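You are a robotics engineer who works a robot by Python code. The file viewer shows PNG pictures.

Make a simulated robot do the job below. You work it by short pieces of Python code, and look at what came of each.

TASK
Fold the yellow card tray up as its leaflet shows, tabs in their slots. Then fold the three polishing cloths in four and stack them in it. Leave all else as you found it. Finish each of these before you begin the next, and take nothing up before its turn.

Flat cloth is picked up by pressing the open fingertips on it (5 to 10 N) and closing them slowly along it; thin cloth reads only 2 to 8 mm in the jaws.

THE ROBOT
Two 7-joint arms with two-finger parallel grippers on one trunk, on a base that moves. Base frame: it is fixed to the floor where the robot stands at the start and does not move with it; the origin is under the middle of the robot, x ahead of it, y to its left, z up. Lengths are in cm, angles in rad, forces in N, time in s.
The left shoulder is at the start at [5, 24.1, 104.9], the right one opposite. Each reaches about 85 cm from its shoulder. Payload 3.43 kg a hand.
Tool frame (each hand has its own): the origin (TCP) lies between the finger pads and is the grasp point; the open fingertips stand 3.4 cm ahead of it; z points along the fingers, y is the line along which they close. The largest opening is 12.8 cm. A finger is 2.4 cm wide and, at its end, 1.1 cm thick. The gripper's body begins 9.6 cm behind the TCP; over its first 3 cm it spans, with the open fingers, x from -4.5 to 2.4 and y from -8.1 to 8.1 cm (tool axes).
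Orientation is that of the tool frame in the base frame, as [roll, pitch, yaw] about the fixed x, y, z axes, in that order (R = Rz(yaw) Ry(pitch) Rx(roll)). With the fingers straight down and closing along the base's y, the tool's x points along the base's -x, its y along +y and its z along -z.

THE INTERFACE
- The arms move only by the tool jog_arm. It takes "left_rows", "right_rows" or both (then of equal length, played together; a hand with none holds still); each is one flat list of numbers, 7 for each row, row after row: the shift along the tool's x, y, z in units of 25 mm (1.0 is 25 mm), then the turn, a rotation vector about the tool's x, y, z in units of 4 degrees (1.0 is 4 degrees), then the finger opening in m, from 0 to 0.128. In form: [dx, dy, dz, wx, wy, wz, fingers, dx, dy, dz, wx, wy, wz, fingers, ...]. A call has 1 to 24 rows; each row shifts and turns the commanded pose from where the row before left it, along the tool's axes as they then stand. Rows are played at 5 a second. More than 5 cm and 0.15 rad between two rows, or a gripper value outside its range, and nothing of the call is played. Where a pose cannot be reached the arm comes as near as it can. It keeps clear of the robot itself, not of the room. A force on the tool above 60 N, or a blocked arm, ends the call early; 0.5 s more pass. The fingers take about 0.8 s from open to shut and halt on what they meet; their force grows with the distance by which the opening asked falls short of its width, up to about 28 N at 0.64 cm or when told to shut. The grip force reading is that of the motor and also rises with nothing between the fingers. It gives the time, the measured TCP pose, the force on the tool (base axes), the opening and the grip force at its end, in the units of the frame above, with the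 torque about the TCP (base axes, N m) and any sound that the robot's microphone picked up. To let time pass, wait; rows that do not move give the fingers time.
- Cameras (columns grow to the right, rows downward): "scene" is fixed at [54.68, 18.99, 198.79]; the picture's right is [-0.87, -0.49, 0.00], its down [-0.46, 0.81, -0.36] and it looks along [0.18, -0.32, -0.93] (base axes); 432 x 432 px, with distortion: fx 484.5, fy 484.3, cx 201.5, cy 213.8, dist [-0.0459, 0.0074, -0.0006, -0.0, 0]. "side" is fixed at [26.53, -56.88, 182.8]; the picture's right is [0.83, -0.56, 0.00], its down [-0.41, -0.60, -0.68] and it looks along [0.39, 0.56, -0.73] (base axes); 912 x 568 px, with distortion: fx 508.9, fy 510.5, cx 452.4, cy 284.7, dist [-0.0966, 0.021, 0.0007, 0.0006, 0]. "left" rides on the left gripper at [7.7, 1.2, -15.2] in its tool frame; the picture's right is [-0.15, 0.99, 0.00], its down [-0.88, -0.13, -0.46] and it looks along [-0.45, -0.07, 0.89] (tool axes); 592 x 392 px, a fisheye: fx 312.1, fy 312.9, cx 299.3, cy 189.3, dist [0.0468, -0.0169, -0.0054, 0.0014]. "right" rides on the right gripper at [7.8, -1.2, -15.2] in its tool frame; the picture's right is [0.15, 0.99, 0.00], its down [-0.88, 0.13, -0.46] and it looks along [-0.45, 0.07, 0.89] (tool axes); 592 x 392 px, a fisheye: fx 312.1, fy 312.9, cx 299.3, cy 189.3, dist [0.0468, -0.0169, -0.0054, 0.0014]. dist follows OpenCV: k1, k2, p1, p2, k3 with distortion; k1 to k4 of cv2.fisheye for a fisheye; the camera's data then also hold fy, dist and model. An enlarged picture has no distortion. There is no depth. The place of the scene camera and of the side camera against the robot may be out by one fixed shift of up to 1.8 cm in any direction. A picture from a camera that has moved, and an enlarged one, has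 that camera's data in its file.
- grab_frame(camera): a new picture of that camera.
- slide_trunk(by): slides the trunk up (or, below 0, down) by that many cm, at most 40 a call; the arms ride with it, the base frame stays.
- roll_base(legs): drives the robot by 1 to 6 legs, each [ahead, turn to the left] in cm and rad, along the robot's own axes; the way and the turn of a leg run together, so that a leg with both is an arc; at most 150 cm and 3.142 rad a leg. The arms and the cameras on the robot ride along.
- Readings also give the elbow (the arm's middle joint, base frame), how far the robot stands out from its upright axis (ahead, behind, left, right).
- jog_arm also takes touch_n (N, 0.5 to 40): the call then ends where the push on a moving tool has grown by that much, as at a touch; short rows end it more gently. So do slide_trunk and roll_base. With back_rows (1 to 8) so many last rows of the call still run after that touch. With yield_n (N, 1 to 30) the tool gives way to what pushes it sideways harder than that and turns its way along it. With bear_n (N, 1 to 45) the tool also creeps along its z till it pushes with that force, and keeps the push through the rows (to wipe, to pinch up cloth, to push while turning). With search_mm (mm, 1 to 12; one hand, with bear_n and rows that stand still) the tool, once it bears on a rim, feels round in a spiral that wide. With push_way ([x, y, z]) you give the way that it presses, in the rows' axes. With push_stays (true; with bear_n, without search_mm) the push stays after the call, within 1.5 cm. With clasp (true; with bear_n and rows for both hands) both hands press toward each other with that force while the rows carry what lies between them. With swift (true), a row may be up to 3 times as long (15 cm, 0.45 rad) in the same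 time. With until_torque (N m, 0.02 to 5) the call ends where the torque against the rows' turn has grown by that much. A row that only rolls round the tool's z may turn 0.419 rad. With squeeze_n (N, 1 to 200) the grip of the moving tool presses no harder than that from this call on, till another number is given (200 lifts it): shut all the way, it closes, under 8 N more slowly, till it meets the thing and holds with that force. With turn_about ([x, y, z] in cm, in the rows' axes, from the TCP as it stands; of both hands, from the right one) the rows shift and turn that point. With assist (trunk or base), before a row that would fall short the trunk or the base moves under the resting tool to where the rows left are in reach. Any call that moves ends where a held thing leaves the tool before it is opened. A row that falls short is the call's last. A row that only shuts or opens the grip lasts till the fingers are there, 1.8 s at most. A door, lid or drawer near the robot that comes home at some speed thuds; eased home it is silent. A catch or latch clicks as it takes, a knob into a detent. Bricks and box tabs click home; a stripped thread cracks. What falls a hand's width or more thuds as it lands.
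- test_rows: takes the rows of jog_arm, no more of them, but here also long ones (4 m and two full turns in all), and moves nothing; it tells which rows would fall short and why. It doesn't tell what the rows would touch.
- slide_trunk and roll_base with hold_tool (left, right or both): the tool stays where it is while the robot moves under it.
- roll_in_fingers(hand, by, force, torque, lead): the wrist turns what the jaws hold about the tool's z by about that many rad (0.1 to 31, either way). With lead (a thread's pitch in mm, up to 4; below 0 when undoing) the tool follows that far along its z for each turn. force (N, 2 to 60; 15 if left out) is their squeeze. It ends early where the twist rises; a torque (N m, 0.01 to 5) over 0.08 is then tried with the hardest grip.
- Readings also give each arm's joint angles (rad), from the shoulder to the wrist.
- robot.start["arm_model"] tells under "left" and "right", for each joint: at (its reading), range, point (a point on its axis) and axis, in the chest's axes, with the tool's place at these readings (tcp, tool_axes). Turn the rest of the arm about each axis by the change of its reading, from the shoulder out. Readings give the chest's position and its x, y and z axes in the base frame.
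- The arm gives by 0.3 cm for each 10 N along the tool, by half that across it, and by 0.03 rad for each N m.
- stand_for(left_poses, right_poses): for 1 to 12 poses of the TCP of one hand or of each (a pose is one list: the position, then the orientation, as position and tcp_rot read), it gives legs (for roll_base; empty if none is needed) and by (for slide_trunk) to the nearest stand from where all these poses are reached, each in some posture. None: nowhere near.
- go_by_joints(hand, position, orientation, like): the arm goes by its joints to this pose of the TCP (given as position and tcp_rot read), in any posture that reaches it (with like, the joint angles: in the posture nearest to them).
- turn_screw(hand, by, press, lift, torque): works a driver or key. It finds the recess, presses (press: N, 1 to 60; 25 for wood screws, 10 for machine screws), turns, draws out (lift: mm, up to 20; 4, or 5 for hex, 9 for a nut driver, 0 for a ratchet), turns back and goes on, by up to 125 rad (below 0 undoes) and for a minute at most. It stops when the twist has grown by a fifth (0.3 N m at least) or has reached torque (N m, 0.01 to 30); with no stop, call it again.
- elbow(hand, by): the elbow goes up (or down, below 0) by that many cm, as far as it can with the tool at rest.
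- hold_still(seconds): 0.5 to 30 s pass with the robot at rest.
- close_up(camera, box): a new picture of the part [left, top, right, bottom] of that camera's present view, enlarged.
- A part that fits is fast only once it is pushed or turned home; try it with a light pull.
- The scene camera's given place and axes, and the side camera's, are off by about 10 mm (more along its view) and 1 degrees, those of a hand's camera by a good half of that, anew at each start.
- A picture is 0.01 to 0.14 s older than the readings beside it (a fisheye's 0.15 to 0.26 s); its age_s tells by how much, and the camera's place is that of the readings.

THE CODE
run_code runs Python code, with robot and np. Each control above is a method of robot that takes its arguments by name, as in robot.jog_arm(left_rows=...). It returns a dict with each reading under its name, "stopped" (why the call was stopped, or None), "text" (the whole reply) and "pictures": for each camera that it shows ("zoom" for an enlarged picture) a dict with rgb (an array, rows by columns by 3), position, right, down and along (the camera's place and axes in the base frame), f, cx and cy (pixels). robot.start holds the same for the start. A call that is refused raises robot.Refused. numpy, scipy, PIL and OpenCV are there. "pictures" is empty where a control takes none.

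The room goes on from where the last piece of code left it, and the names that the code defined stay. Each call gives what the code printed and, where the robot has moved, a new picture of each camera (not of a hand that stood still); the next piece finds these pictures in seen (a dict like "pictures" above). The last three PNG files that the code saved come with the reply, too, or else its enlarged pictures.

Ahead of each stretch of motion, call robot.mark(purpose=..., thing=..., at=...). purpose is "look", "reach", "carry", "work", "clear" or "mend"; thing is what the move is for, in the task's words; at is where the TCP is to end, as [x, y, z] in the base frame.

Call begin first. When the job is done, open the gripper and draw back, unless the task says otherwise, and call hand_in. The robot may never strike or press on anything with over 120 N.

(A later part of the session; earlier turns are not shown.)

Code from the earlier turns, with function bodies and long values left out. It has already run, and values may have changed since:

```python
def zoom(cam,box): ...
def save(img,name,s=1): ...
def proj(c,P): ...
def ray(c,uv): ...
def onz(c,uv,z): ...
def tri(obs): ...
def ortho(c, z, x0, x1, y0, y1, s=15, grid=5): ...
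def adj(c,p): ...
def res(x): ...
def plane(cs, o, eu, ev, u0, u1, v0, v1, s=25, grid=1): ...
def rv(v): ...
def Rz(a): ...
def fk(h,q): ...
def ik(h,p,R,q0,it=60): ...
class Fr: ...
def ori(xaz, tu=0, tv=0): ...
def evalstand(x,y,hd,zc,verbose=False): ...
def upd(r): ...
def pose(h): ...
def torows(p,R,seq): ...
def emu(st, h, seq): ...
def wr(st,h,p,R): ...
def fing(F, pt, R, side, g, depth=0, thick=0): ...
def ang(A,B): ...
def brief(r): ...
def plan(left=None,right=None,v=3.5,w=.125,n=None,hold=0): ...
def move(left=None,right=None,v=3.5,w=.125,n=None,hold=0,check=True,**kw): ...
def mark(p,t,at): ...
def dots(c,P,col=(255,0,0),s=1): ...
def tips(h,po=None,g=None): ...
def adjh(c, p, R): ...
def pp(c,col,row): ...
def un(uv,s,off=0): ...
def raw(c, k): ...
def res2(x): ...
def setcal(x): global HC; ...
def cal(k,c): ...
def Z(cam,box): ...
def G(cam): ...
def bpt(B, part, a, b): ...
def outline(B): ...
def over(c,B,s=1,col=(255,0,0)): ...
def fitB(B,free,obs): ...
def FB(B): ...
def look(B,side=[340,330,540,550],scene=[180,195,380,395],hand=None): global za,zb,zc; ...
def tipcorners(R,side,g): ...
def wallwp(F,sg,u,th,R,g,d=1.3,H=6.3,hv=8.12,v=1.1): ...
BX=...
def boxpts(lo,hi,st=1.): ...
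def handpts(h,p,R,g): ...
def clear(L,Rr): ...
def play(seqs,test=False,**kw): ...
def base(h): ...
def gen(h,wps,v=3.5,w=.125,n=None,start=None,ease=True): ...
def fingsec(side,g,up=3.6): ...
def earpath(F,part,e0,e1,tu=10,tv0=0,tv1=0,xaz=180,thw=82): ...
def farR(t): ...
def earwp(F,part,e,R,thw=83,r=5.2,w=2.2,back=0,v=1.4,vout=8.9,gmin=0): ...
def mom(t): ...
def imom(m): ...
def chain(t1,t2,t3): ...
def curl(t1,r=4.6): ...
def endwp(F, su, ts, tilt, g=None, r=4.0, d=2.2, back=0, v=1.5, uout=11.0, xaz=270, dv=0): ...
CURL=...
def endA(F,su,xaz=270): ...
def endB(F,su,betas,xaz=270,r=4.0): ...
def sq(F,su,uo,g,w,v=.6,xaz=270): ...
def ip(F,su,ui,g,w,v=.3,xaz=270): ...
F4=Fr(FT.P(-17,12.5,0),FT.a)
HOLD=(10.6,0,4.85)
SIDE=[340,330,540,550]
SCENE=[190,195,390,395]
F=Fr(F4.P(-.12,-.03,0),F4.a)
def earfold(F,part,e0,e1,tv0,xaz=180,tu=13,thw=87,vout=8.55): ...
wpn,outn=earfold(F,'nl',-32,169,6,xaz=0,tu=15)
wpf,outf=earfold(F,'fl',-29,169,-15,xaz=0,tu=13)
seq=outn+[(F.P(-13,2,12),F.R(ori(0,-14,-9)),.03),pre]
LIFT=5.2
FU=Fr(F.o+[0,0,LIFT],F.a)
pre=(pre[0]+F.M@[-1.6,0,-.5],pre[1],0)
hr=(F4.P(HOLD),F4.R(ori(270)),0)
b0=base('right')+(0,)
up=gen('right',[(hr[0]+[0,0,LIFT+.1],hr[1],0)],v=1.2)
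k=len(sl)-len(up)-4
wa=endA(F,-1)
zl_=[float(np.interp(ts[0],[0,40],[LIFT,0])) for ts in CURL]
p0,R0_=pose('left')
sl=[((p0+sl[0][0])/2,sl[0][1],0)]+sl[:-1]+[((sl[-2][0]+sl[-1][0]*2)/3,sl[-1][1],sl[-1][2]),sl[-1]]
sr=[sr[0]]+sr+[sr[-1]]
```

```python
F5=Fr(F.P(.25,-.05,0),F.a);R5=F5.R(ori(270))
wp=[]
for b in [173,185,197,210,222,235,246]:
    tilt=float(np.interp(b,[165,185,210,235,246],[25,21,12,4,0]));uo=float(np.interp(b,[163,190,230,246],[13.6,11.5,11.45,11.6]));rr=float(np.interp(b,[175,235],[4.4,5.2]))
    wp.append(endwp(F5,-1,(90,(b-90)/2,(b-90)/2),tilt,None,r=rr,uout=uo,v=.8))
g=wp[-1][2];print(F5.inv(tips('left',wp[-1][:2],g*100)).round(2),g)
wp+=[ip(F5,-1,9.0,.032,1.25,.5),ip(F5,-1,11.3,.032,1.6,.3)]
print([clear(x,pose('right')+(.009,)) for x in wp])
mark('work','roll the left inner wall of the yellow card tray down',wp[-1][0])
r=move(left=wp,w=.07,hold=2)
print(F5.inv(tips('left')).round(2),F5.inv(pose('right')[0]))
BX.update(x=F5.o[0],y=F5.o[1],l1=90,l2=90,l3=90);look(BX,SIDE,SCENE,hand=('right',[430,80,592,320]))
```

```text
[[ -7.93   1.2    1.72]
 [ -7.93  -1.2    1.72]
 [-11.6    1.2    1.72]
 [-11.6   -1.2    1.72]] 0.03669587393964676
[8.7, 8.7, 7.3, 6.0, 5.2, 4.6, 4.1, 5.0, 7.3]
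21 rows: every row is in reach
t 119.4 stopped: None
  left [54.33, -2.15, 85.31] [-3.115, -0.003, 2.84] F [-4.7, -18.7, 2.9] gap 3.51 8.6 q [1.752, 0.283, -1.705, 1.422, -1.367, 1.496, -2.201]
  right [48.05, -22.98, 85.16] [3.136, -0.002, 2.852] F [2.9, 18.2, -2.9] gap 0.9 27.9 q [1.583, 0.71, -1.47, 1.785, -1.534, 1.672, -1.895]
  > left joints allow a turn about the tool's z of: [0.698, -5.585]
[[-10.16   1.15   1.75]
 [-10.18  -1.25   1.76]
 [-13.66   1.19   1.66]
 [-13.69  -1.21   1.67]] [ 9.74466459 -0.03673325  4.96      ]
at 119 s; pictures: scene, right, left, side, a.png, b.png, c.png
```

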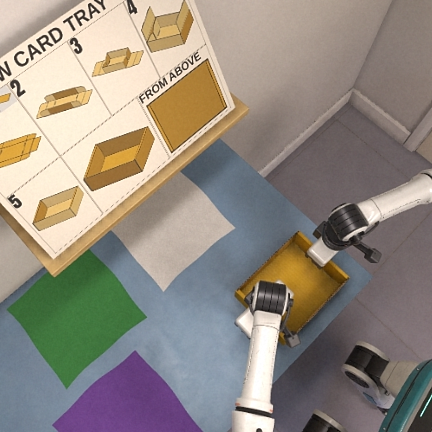

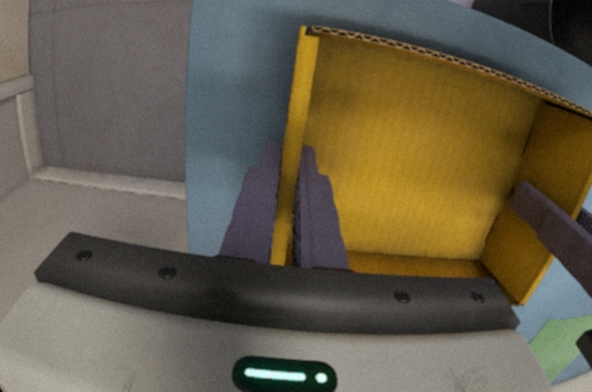

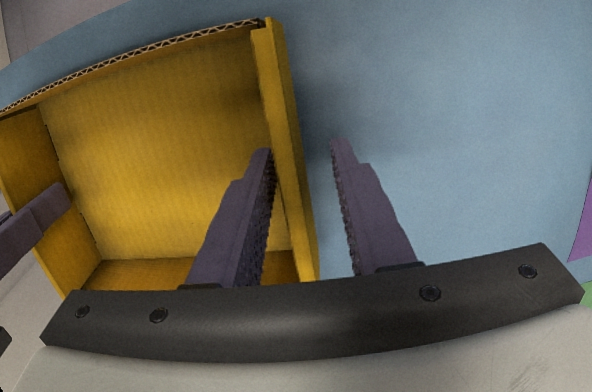

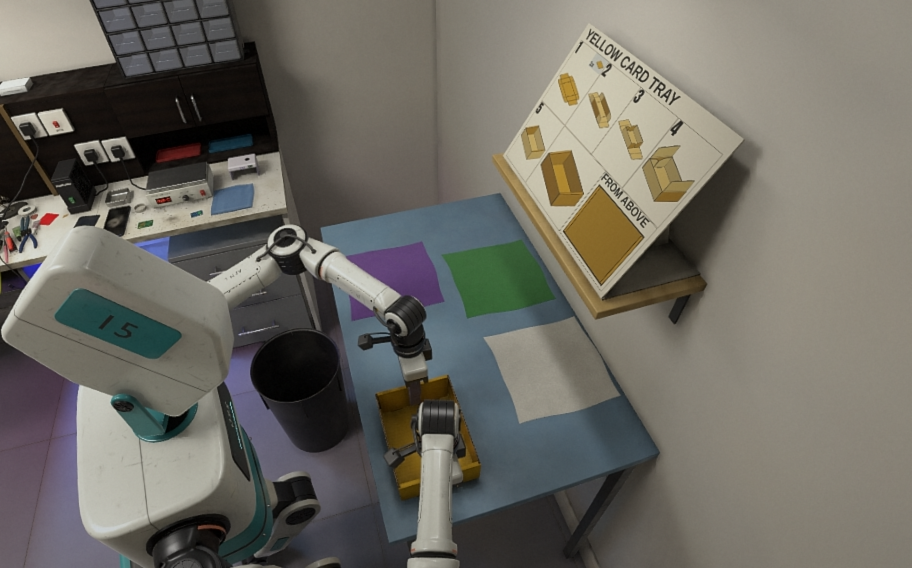

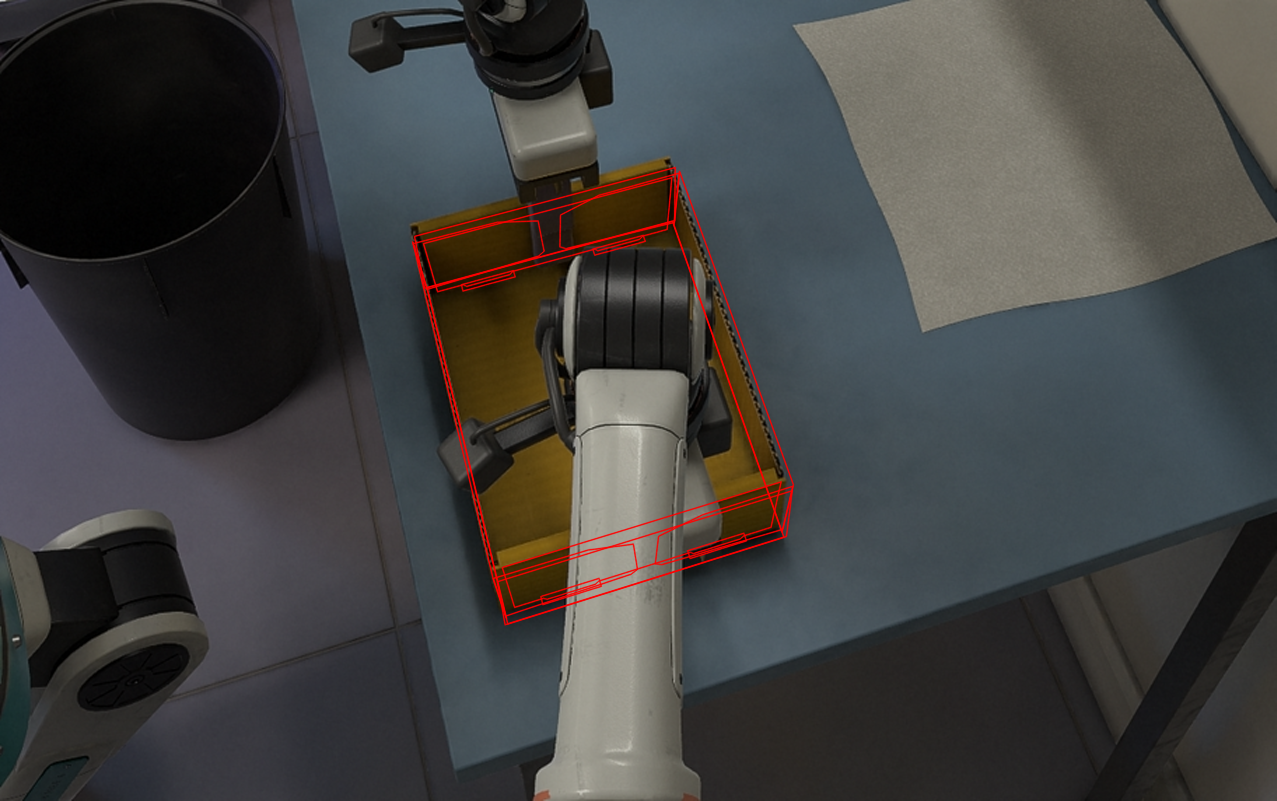

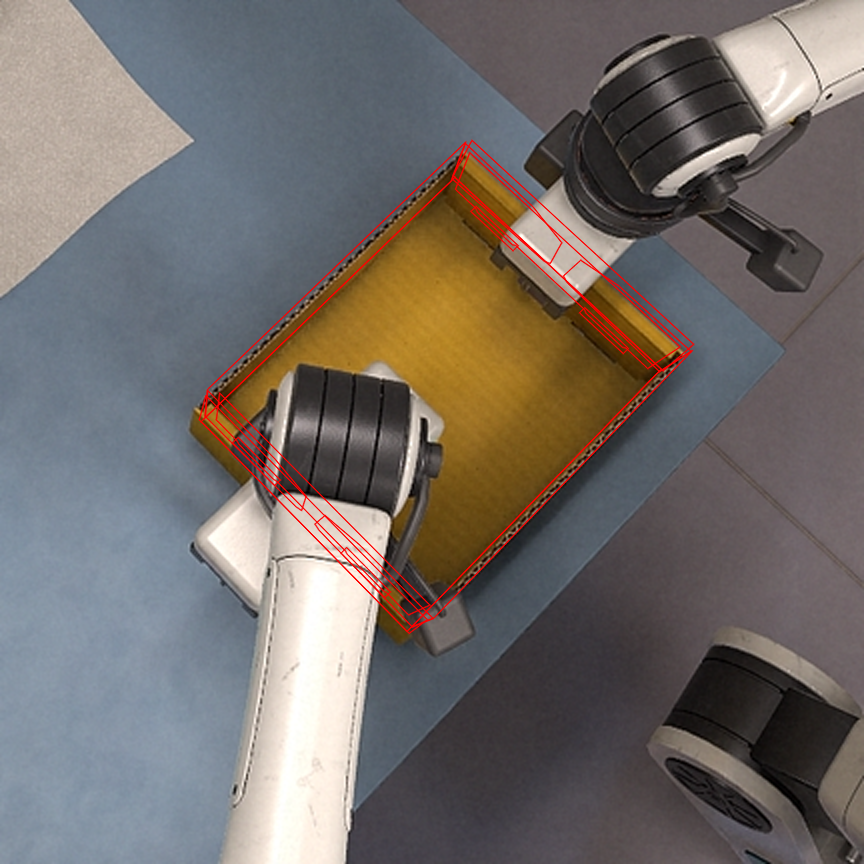

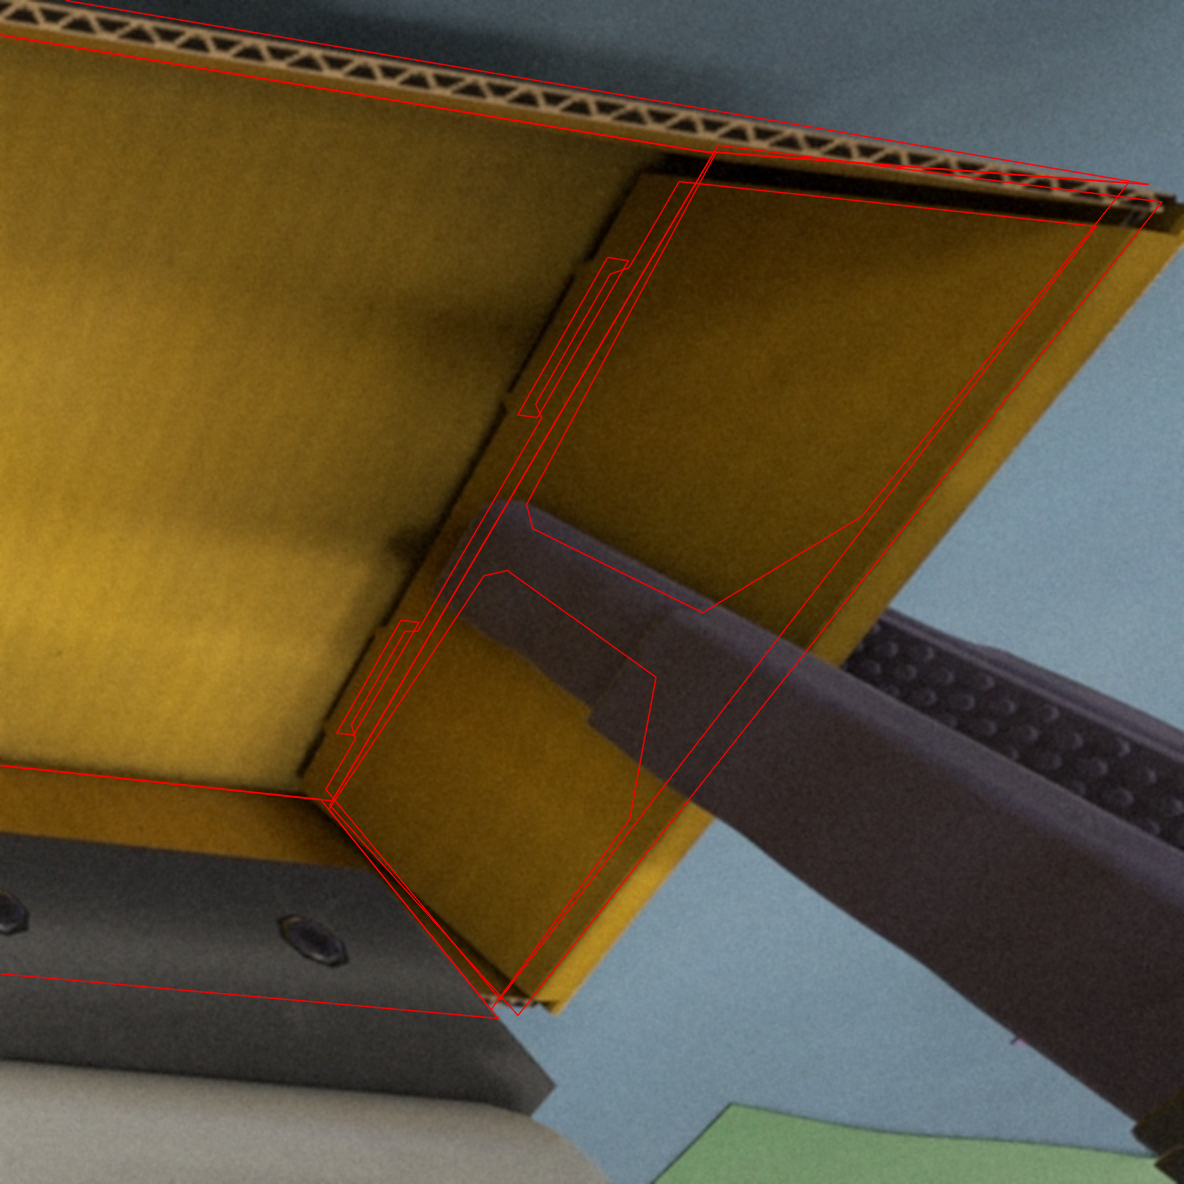

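```python
wp=[ip(F5,-1,11.5,.032,2.1,.2),ip(F5,-1,11.6,.017,2.15,.25),ip(F5,-1,11.7,.009,2.2,.2),(F5.P(-12.15,0,5.6),R5,0)]
mark('work','press the left tabs of the yellow card tray into their slots',wp[-1][0])
r=move(left=wp,hold=3)
print(F5.inv(tips('left')).round(2),F5.inv(pose('right')[0]))
save(Z('right',[430,80,592,320]),'c.png',2)
```

```text
12 rows: every row is in reach
t 121.9 stopped: None
  left [54.07, -2.77, 85.63] [3.14, 0.0, 2.845] F [-4.6, -18.3, 0.0] gap 0.87 27.9 q [1.765, 0.25, -1.71, 1.412, -1.374, 1.513, -2.175]
  right [48.06, -22.92, 85.35] [3.131, 0.0, 2.854] F [0.9, 18.9, 2.5] gap 0.9 28.2 q [1.587, 0.712, -1.464, 1.785, -1.532, 1.67, -1.895]
  > left joints allow a turn about the tool's z of: [0.698, -5.585]
[[-10.91   1.11   2.03]
 [-10.92  -1.29   2.03]
 [-11.78   1.11   2.03]
 [-11.79  -1.29   2.03]] [ 9.68432514 -0.04442418  5.15      ]
at 122 s; pictures: scene, left, side, c.png
```

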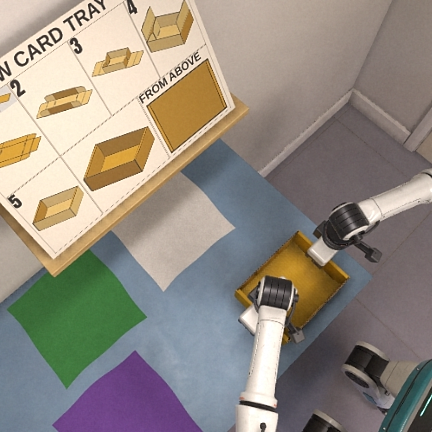

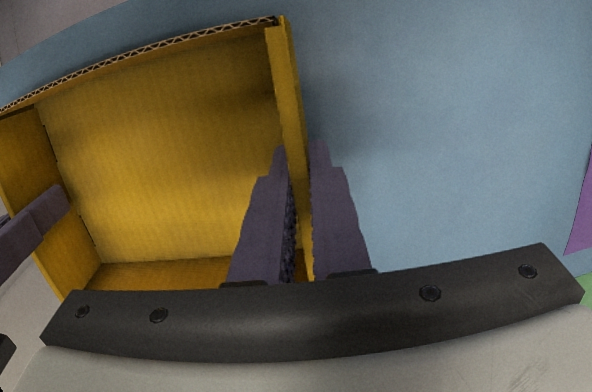

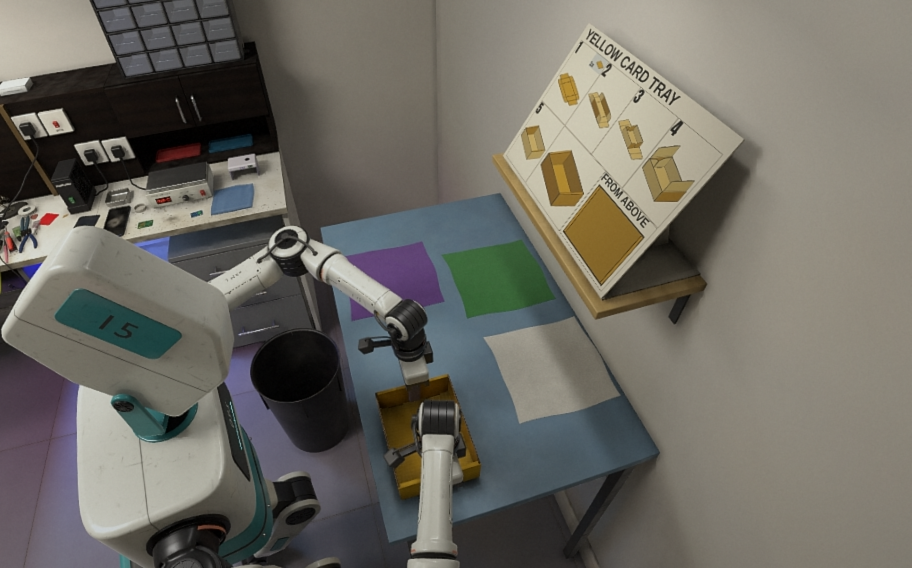

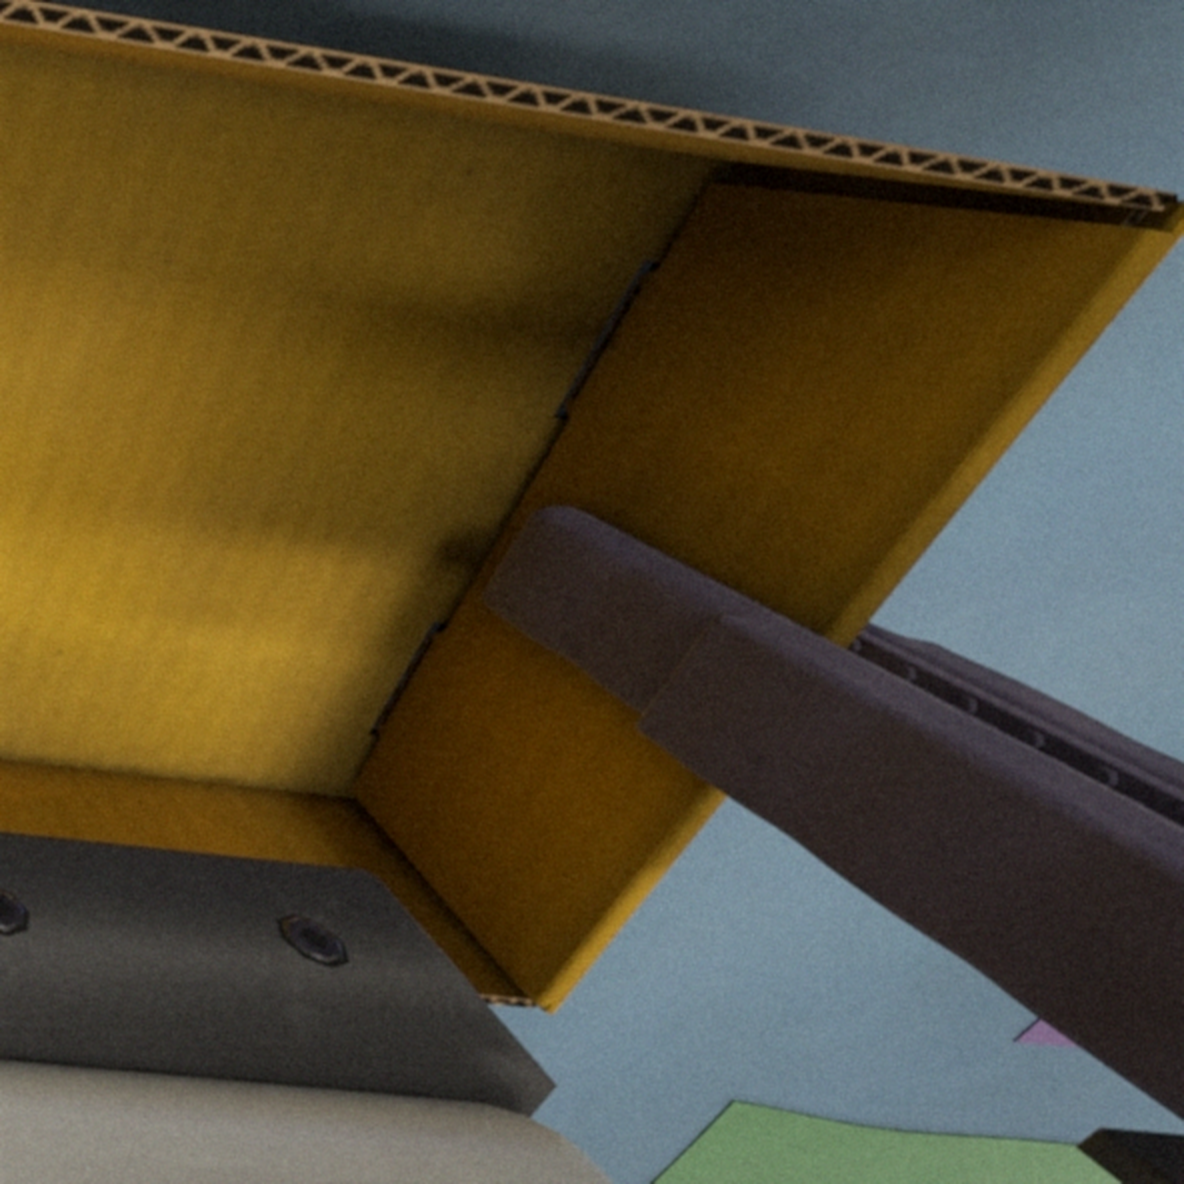

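```python
s={'left':[(F5.P(-12.15,0,5.6),R5,.014)]*3+[(F5.P(-12.15,0,5.6-.26*i),R5,.014) for i in range(1,6)]+[(F5.P(-12.15,0,4.3),R5,.014)]}
r=play(s)
print(F5.inv(tips('left')).round(2),F5.inv(pose('right')[0]))
save(Z('right',[430,80,592,320]),'c.png',1.5);save(Z('left',[0,80,162,320]),'b.png',1.5)
```

```text
t 125.7 stopped: None
  left [54.14, -2.74, 84.98] [-3.122, 0.004, 2.843] F [-4.9, -16.0, 9.2] gap 1.62 7.0 q [1.745, 0.265, -1.705, 1.421, -1.382, 1.492, -2.182]
  right [48.02, -23.18, 85.16] [3.138, -0.002, 2.847] F [2.0, 13.7, -0.4] gap 0.9 27.7 q [1.583, 0.714, -1.47, 1.784, -1.536, 1.674, -1.894]
  > left joints allow a turn about the tool's z of: [0.698, -5.585]
[[-10.51   1.18   1.4 ]
 [-10.52  -1.22   1.39]
 [-12.13   1.19   1.37]
 [-12.14  -1.21   1.36]] [ 9.94483678e+00 -7.90451514e-03  4.96000000e+00]
at 126 s; pictures: scene, left, side, c.png, b.png
```

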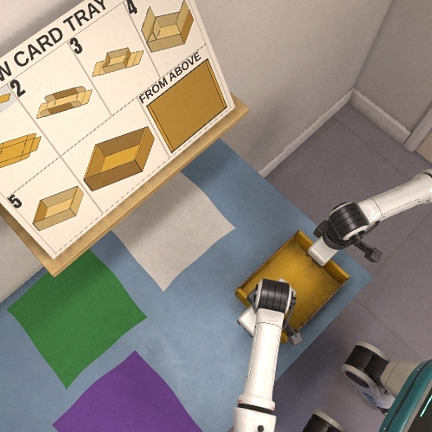

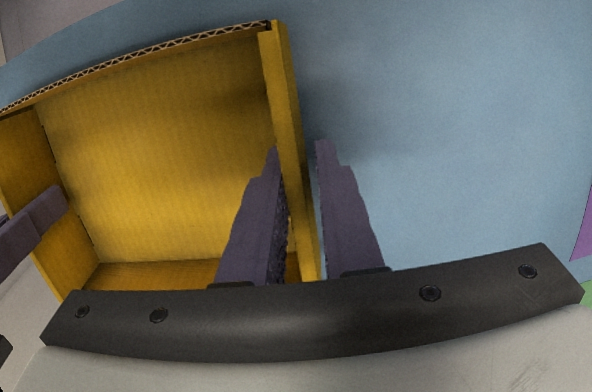

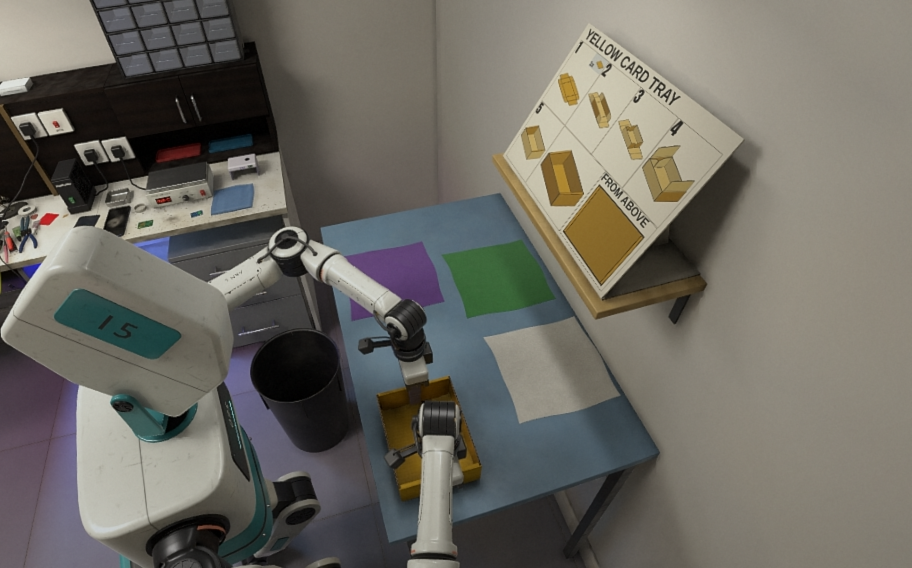

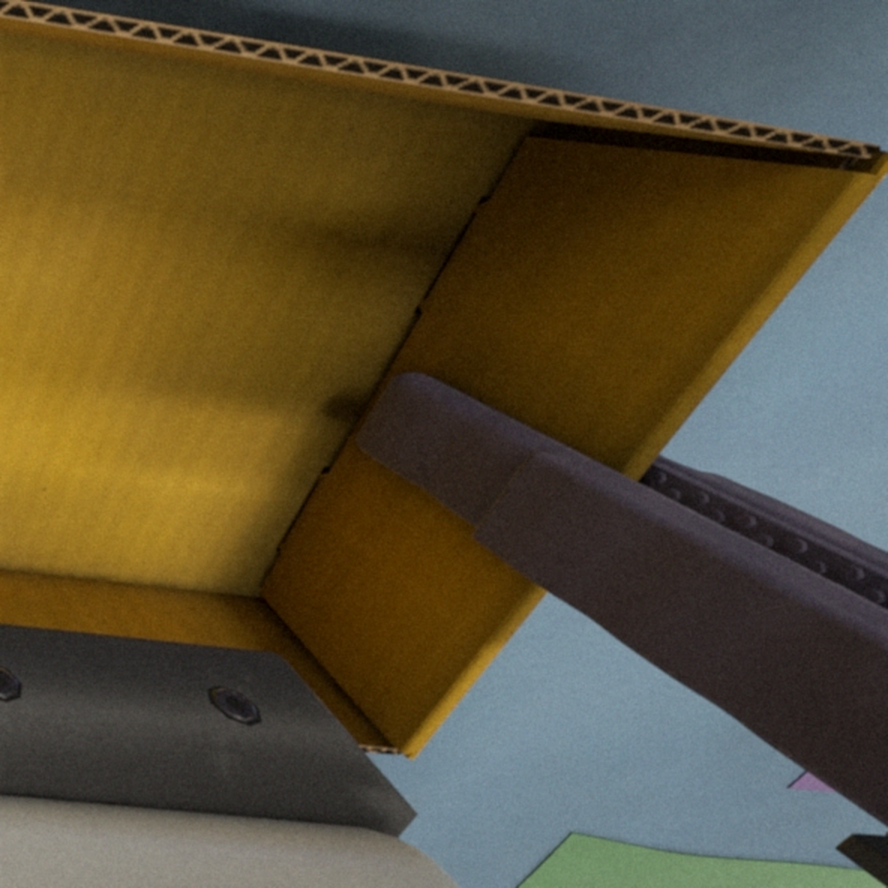

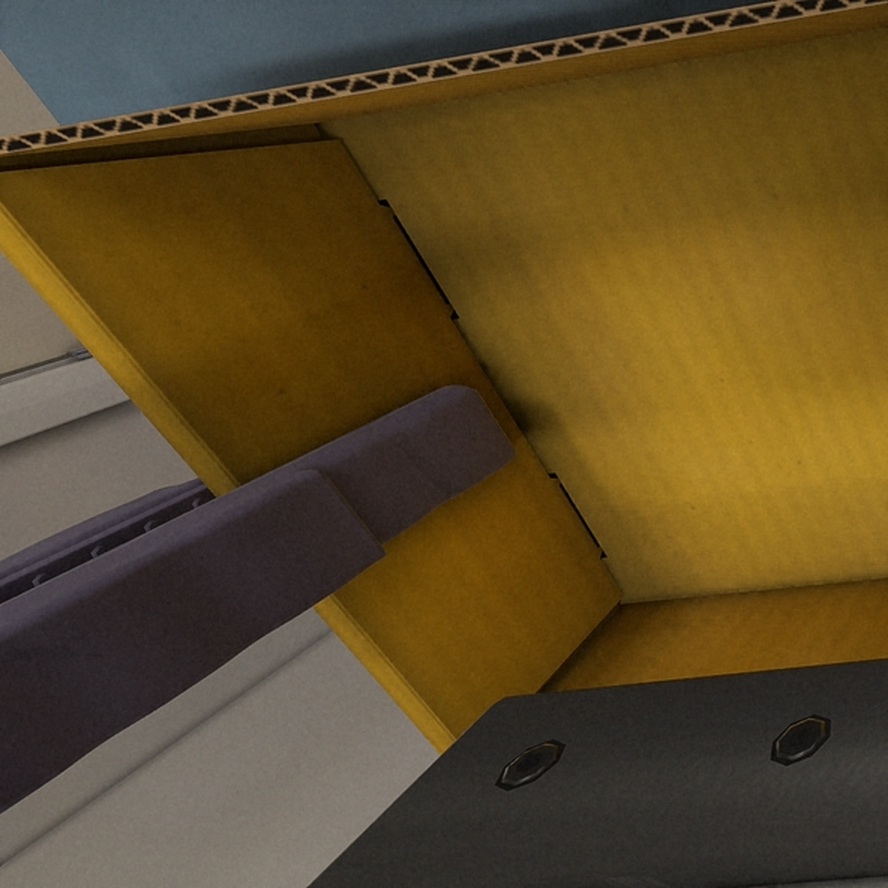

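```python
s={'left':[(F5.P(-12.15-.22*i,0,4.3+.07*i),R5,.014) for i in range(1,6)]+[(F5.P(-13.25,0,4.65-.15*i),R5,.014) for i in range(1,5)]}
r=play(s)
print(F5.inv(tips('left')).round(2),F5.inv(pose('right')[0]))
save(Z('right',[430,80,592,320]),'c.png',1.5)
```

```text
t 127.6 stopped: None
  left [54.26, -2.1, 84.92] [-3.129, 0.005, 2.84] F [-7.2, -25.0, 11.1] gap 1.83 12.2 q [1.745, 0.279, -1.709, 1.431, -1.388, 1.494, -2.189]
  right [48.09, -22.71, 85.24] [3.138, 0.0, 2.848] F [7.3, 26.2, -1.0] gap 0.9 28.3 q [1.585, 0.7, -1.47, 1.778, -1.534, 1.674, -1.887]
  > left joints allow a turn about the tool's z of: [0.698, -5.585]
[[-11.07   1.11   1.34]
 [-11.09  -1.29   1.33]
 [-12.9    1.13   1.31]
 [-12.92  -1.27   1.3 ]] [ 9.47457604 -0.0761309   5.04      ]
at 128 s; pictures: scene, right, left, side, c.png
```

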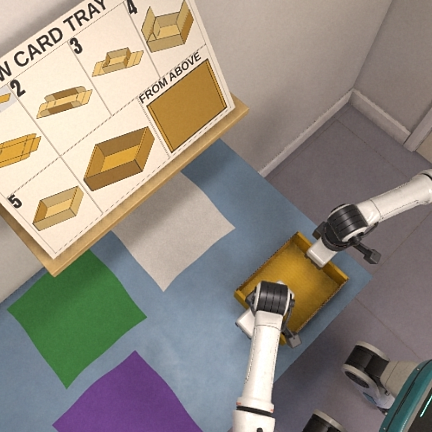

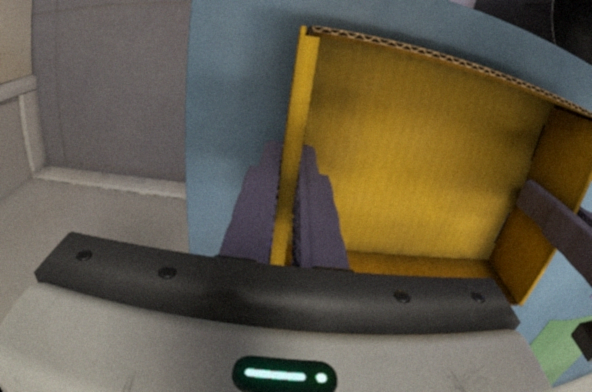

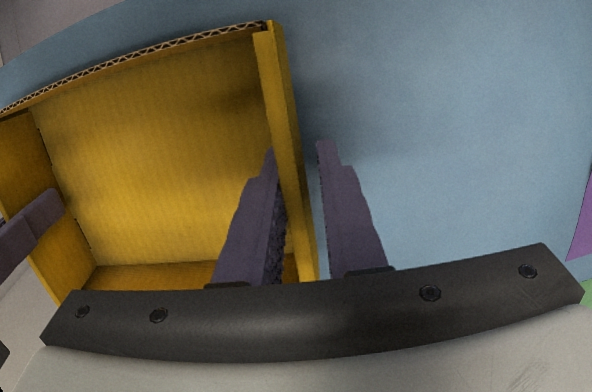

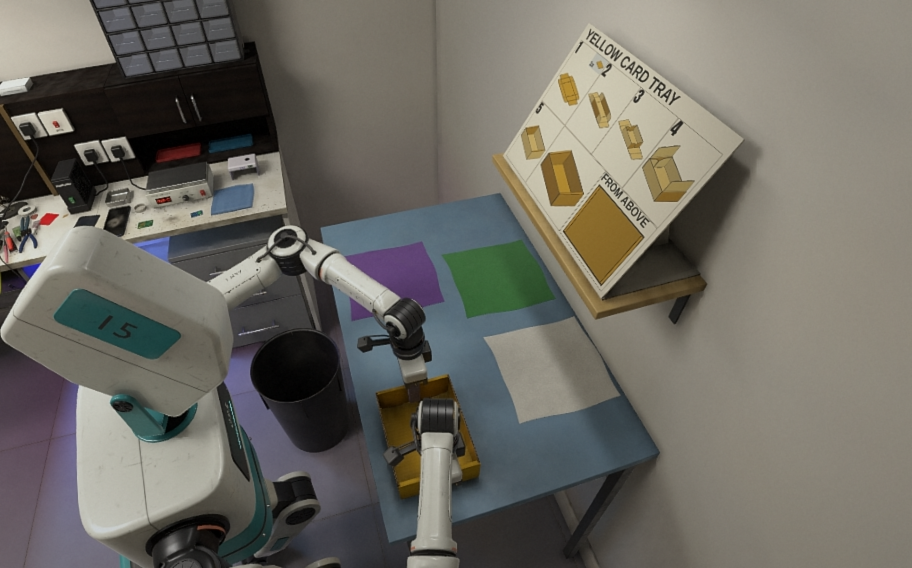

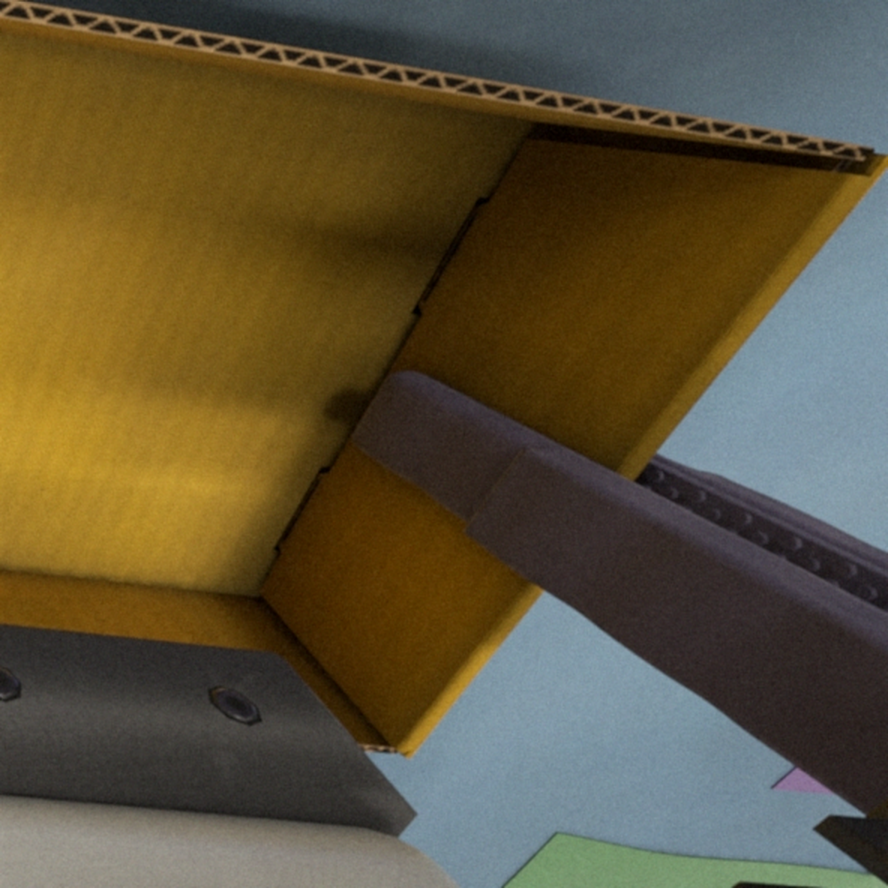

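```python
def zp(cam,P,half):
    c=G(cam);u,v=proj(c,P)[0];H,W=c['rgb'].shape[:2]
    u=np.clip(u,half,W-half);v=np.clip(v,half,H-half)
    return Z(cam,[int(u-half),int(v-half),int(u+half),int(v+half)])
Fx=Fr(F5.P(-1.1,0,0),F5.a)
a=zp('right',Fx.P(-10.1,-4.3,0),36);b_=zp('left',Fx.P(10.1,-4.3,0),36)
def br(im,k=2.2): return np.clip(im.astype(float)*k,0,255).astype(np.uint8)
save(np.hstack([br(a['rgb']),br(b_['rgb'])]),'a.png',1.3)
a=zp('side',Fx.P(-10.1,0,2),45);save(br(a['rgb']),'b.png',1.4)
a=zp('left',Fx.P(-10.5,-7,5),60);b_=zp('right',Fx.P(10.5,-7,5),60);save(np.hstack([br(a['rgb'],1.5),br(b_['rgb'],1.5)]),'c.png',1.3)
```

```text
at 129 s; pictures: a.png, b.png, c.png
```

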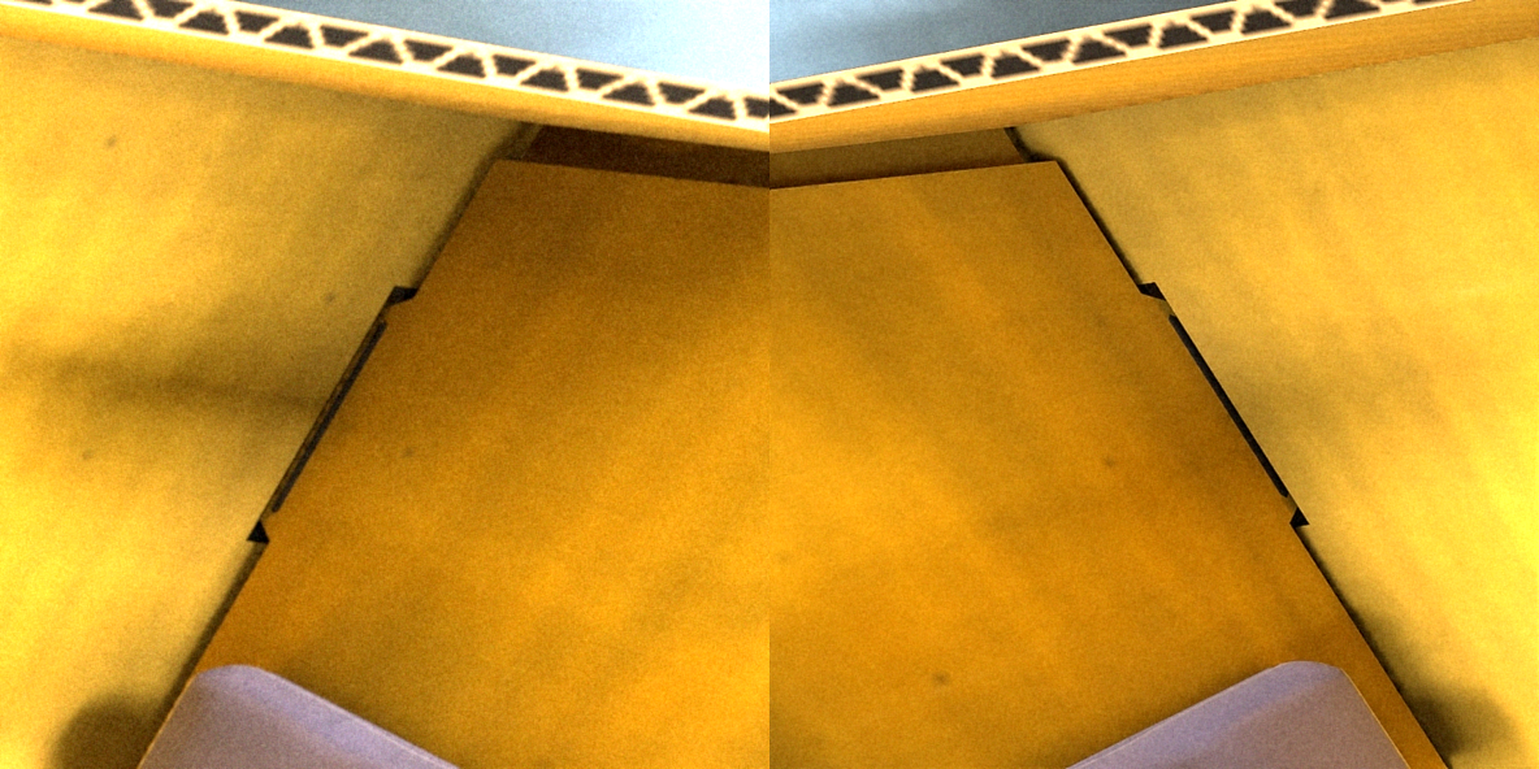

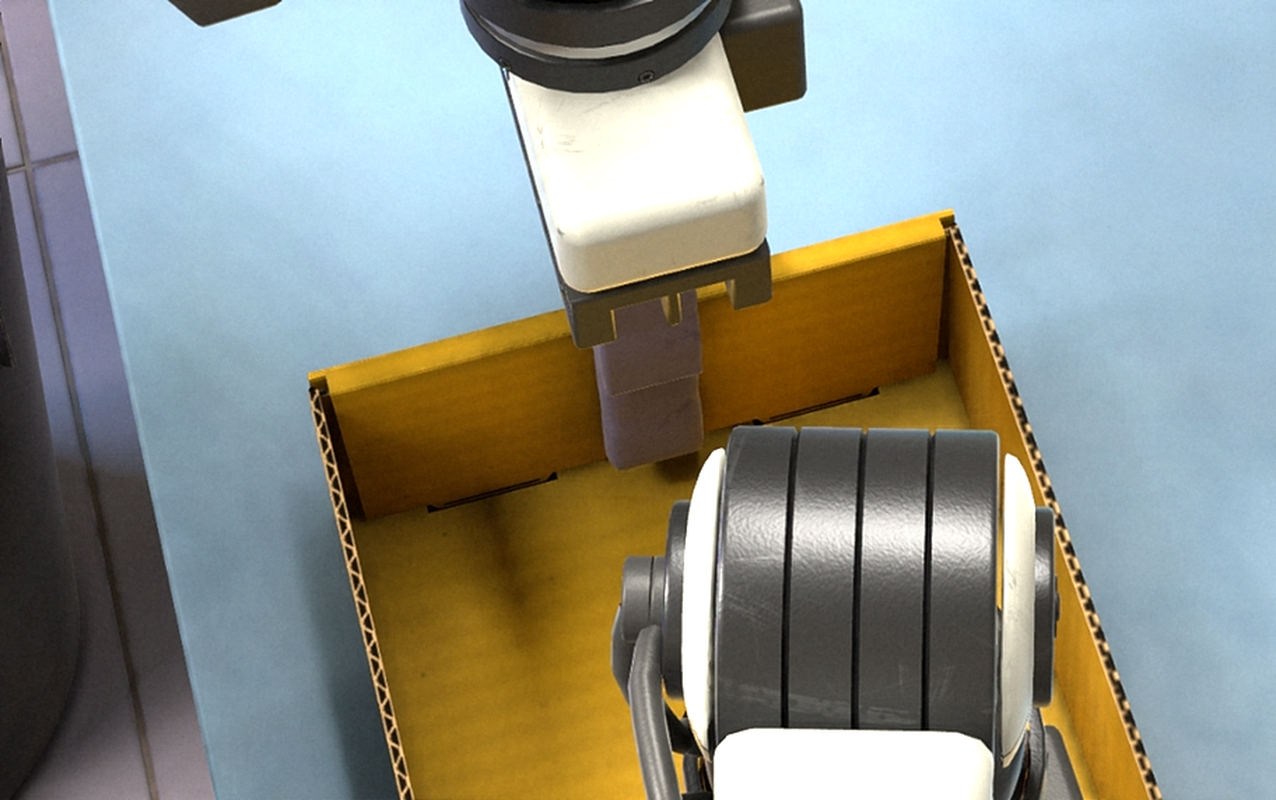

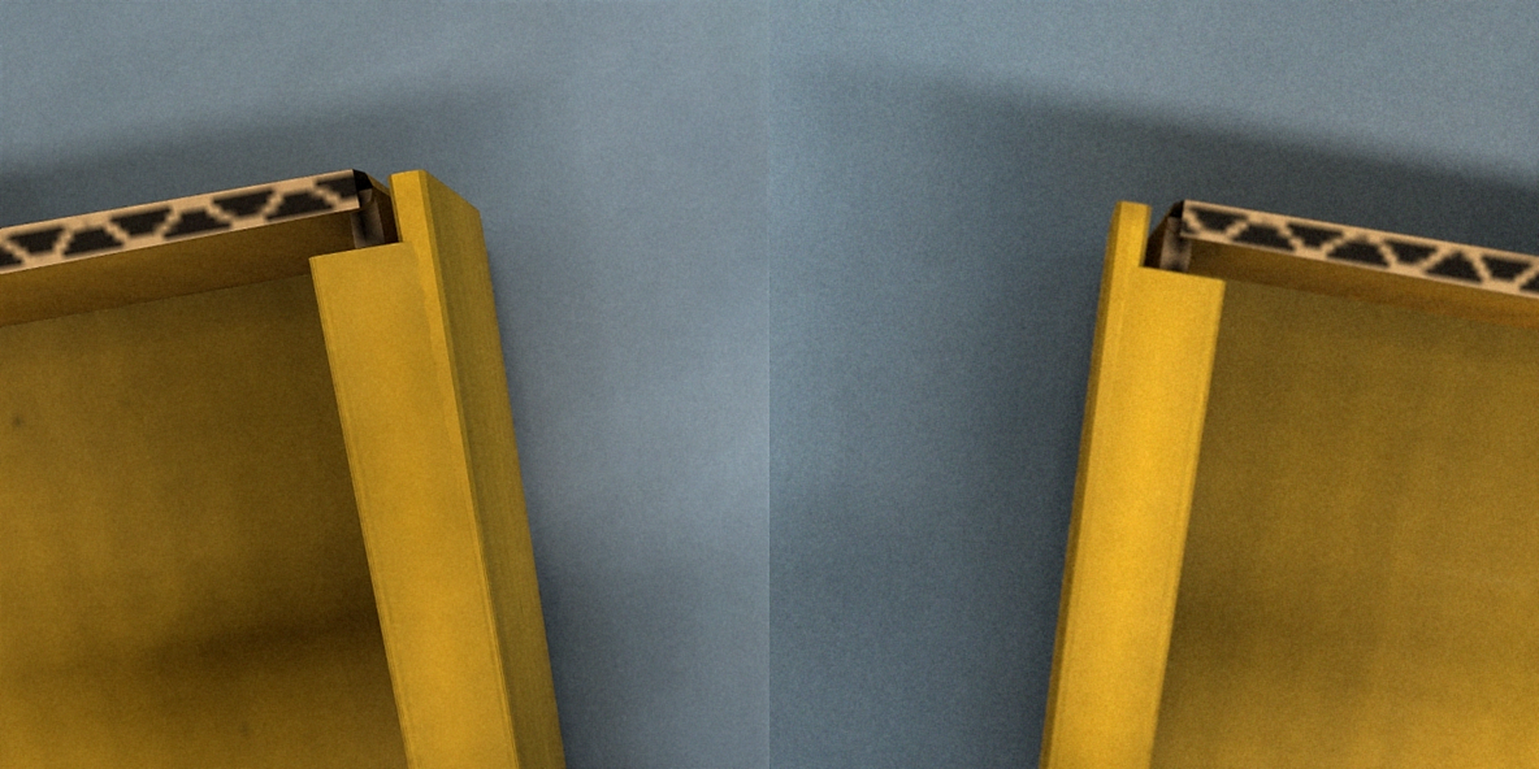

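```python
s={'left':[(F5.P(-13.25+.06*i,0,4.05-.18*i),R5,.014) for i in range(1,6)]+[(F5.P(-12.95,0,3.15),R5,.014)]}
r=play(s)
print(F5.inv(tips('left')).round(2),F5.inv(pose('right')[0]))
a=zp('right',Fx.P(-10.1,-4.3,0),36);b_=zp('left',Fx.P(10.1,-4.3,0),36)
save(np.hstack([br(a['rgb']),br(b_['rgb'])]),'a.png',1.3)
```

```text
t 130.1 stopped: None
  left [54.27, -2.22, 84.02] [-3.133, 0.009, 2.84] F [-5.1, -21.9, 11.2] gap 1.74 10.3 q [1.733, 0.276, -1.717, 1.435, -1.403, 1.48, -2.182]
  right [48.06, -22.76, 85.2] [3.136, 0.0, 2.848] F [6.2, 24.6, -0.8] gap 0.9 27.7 q [1.585, 0.703, -1.47, 1.78, -1.534, 1.672, -1.888]
  > left joints allow a turn about the tool's z of: [0.698, -5.585]
  > heard: click, click
[[-11.02   1.17   0.44]
 [-11.04  -1.23   0.42]
 [-12.76   1.18   0.42]
 [-12.78  -1.22   0.4 ]] [ 9.53109453 -0.09047177  5.        ]
at 130 s; pictures: scene, left, side, a.png
```

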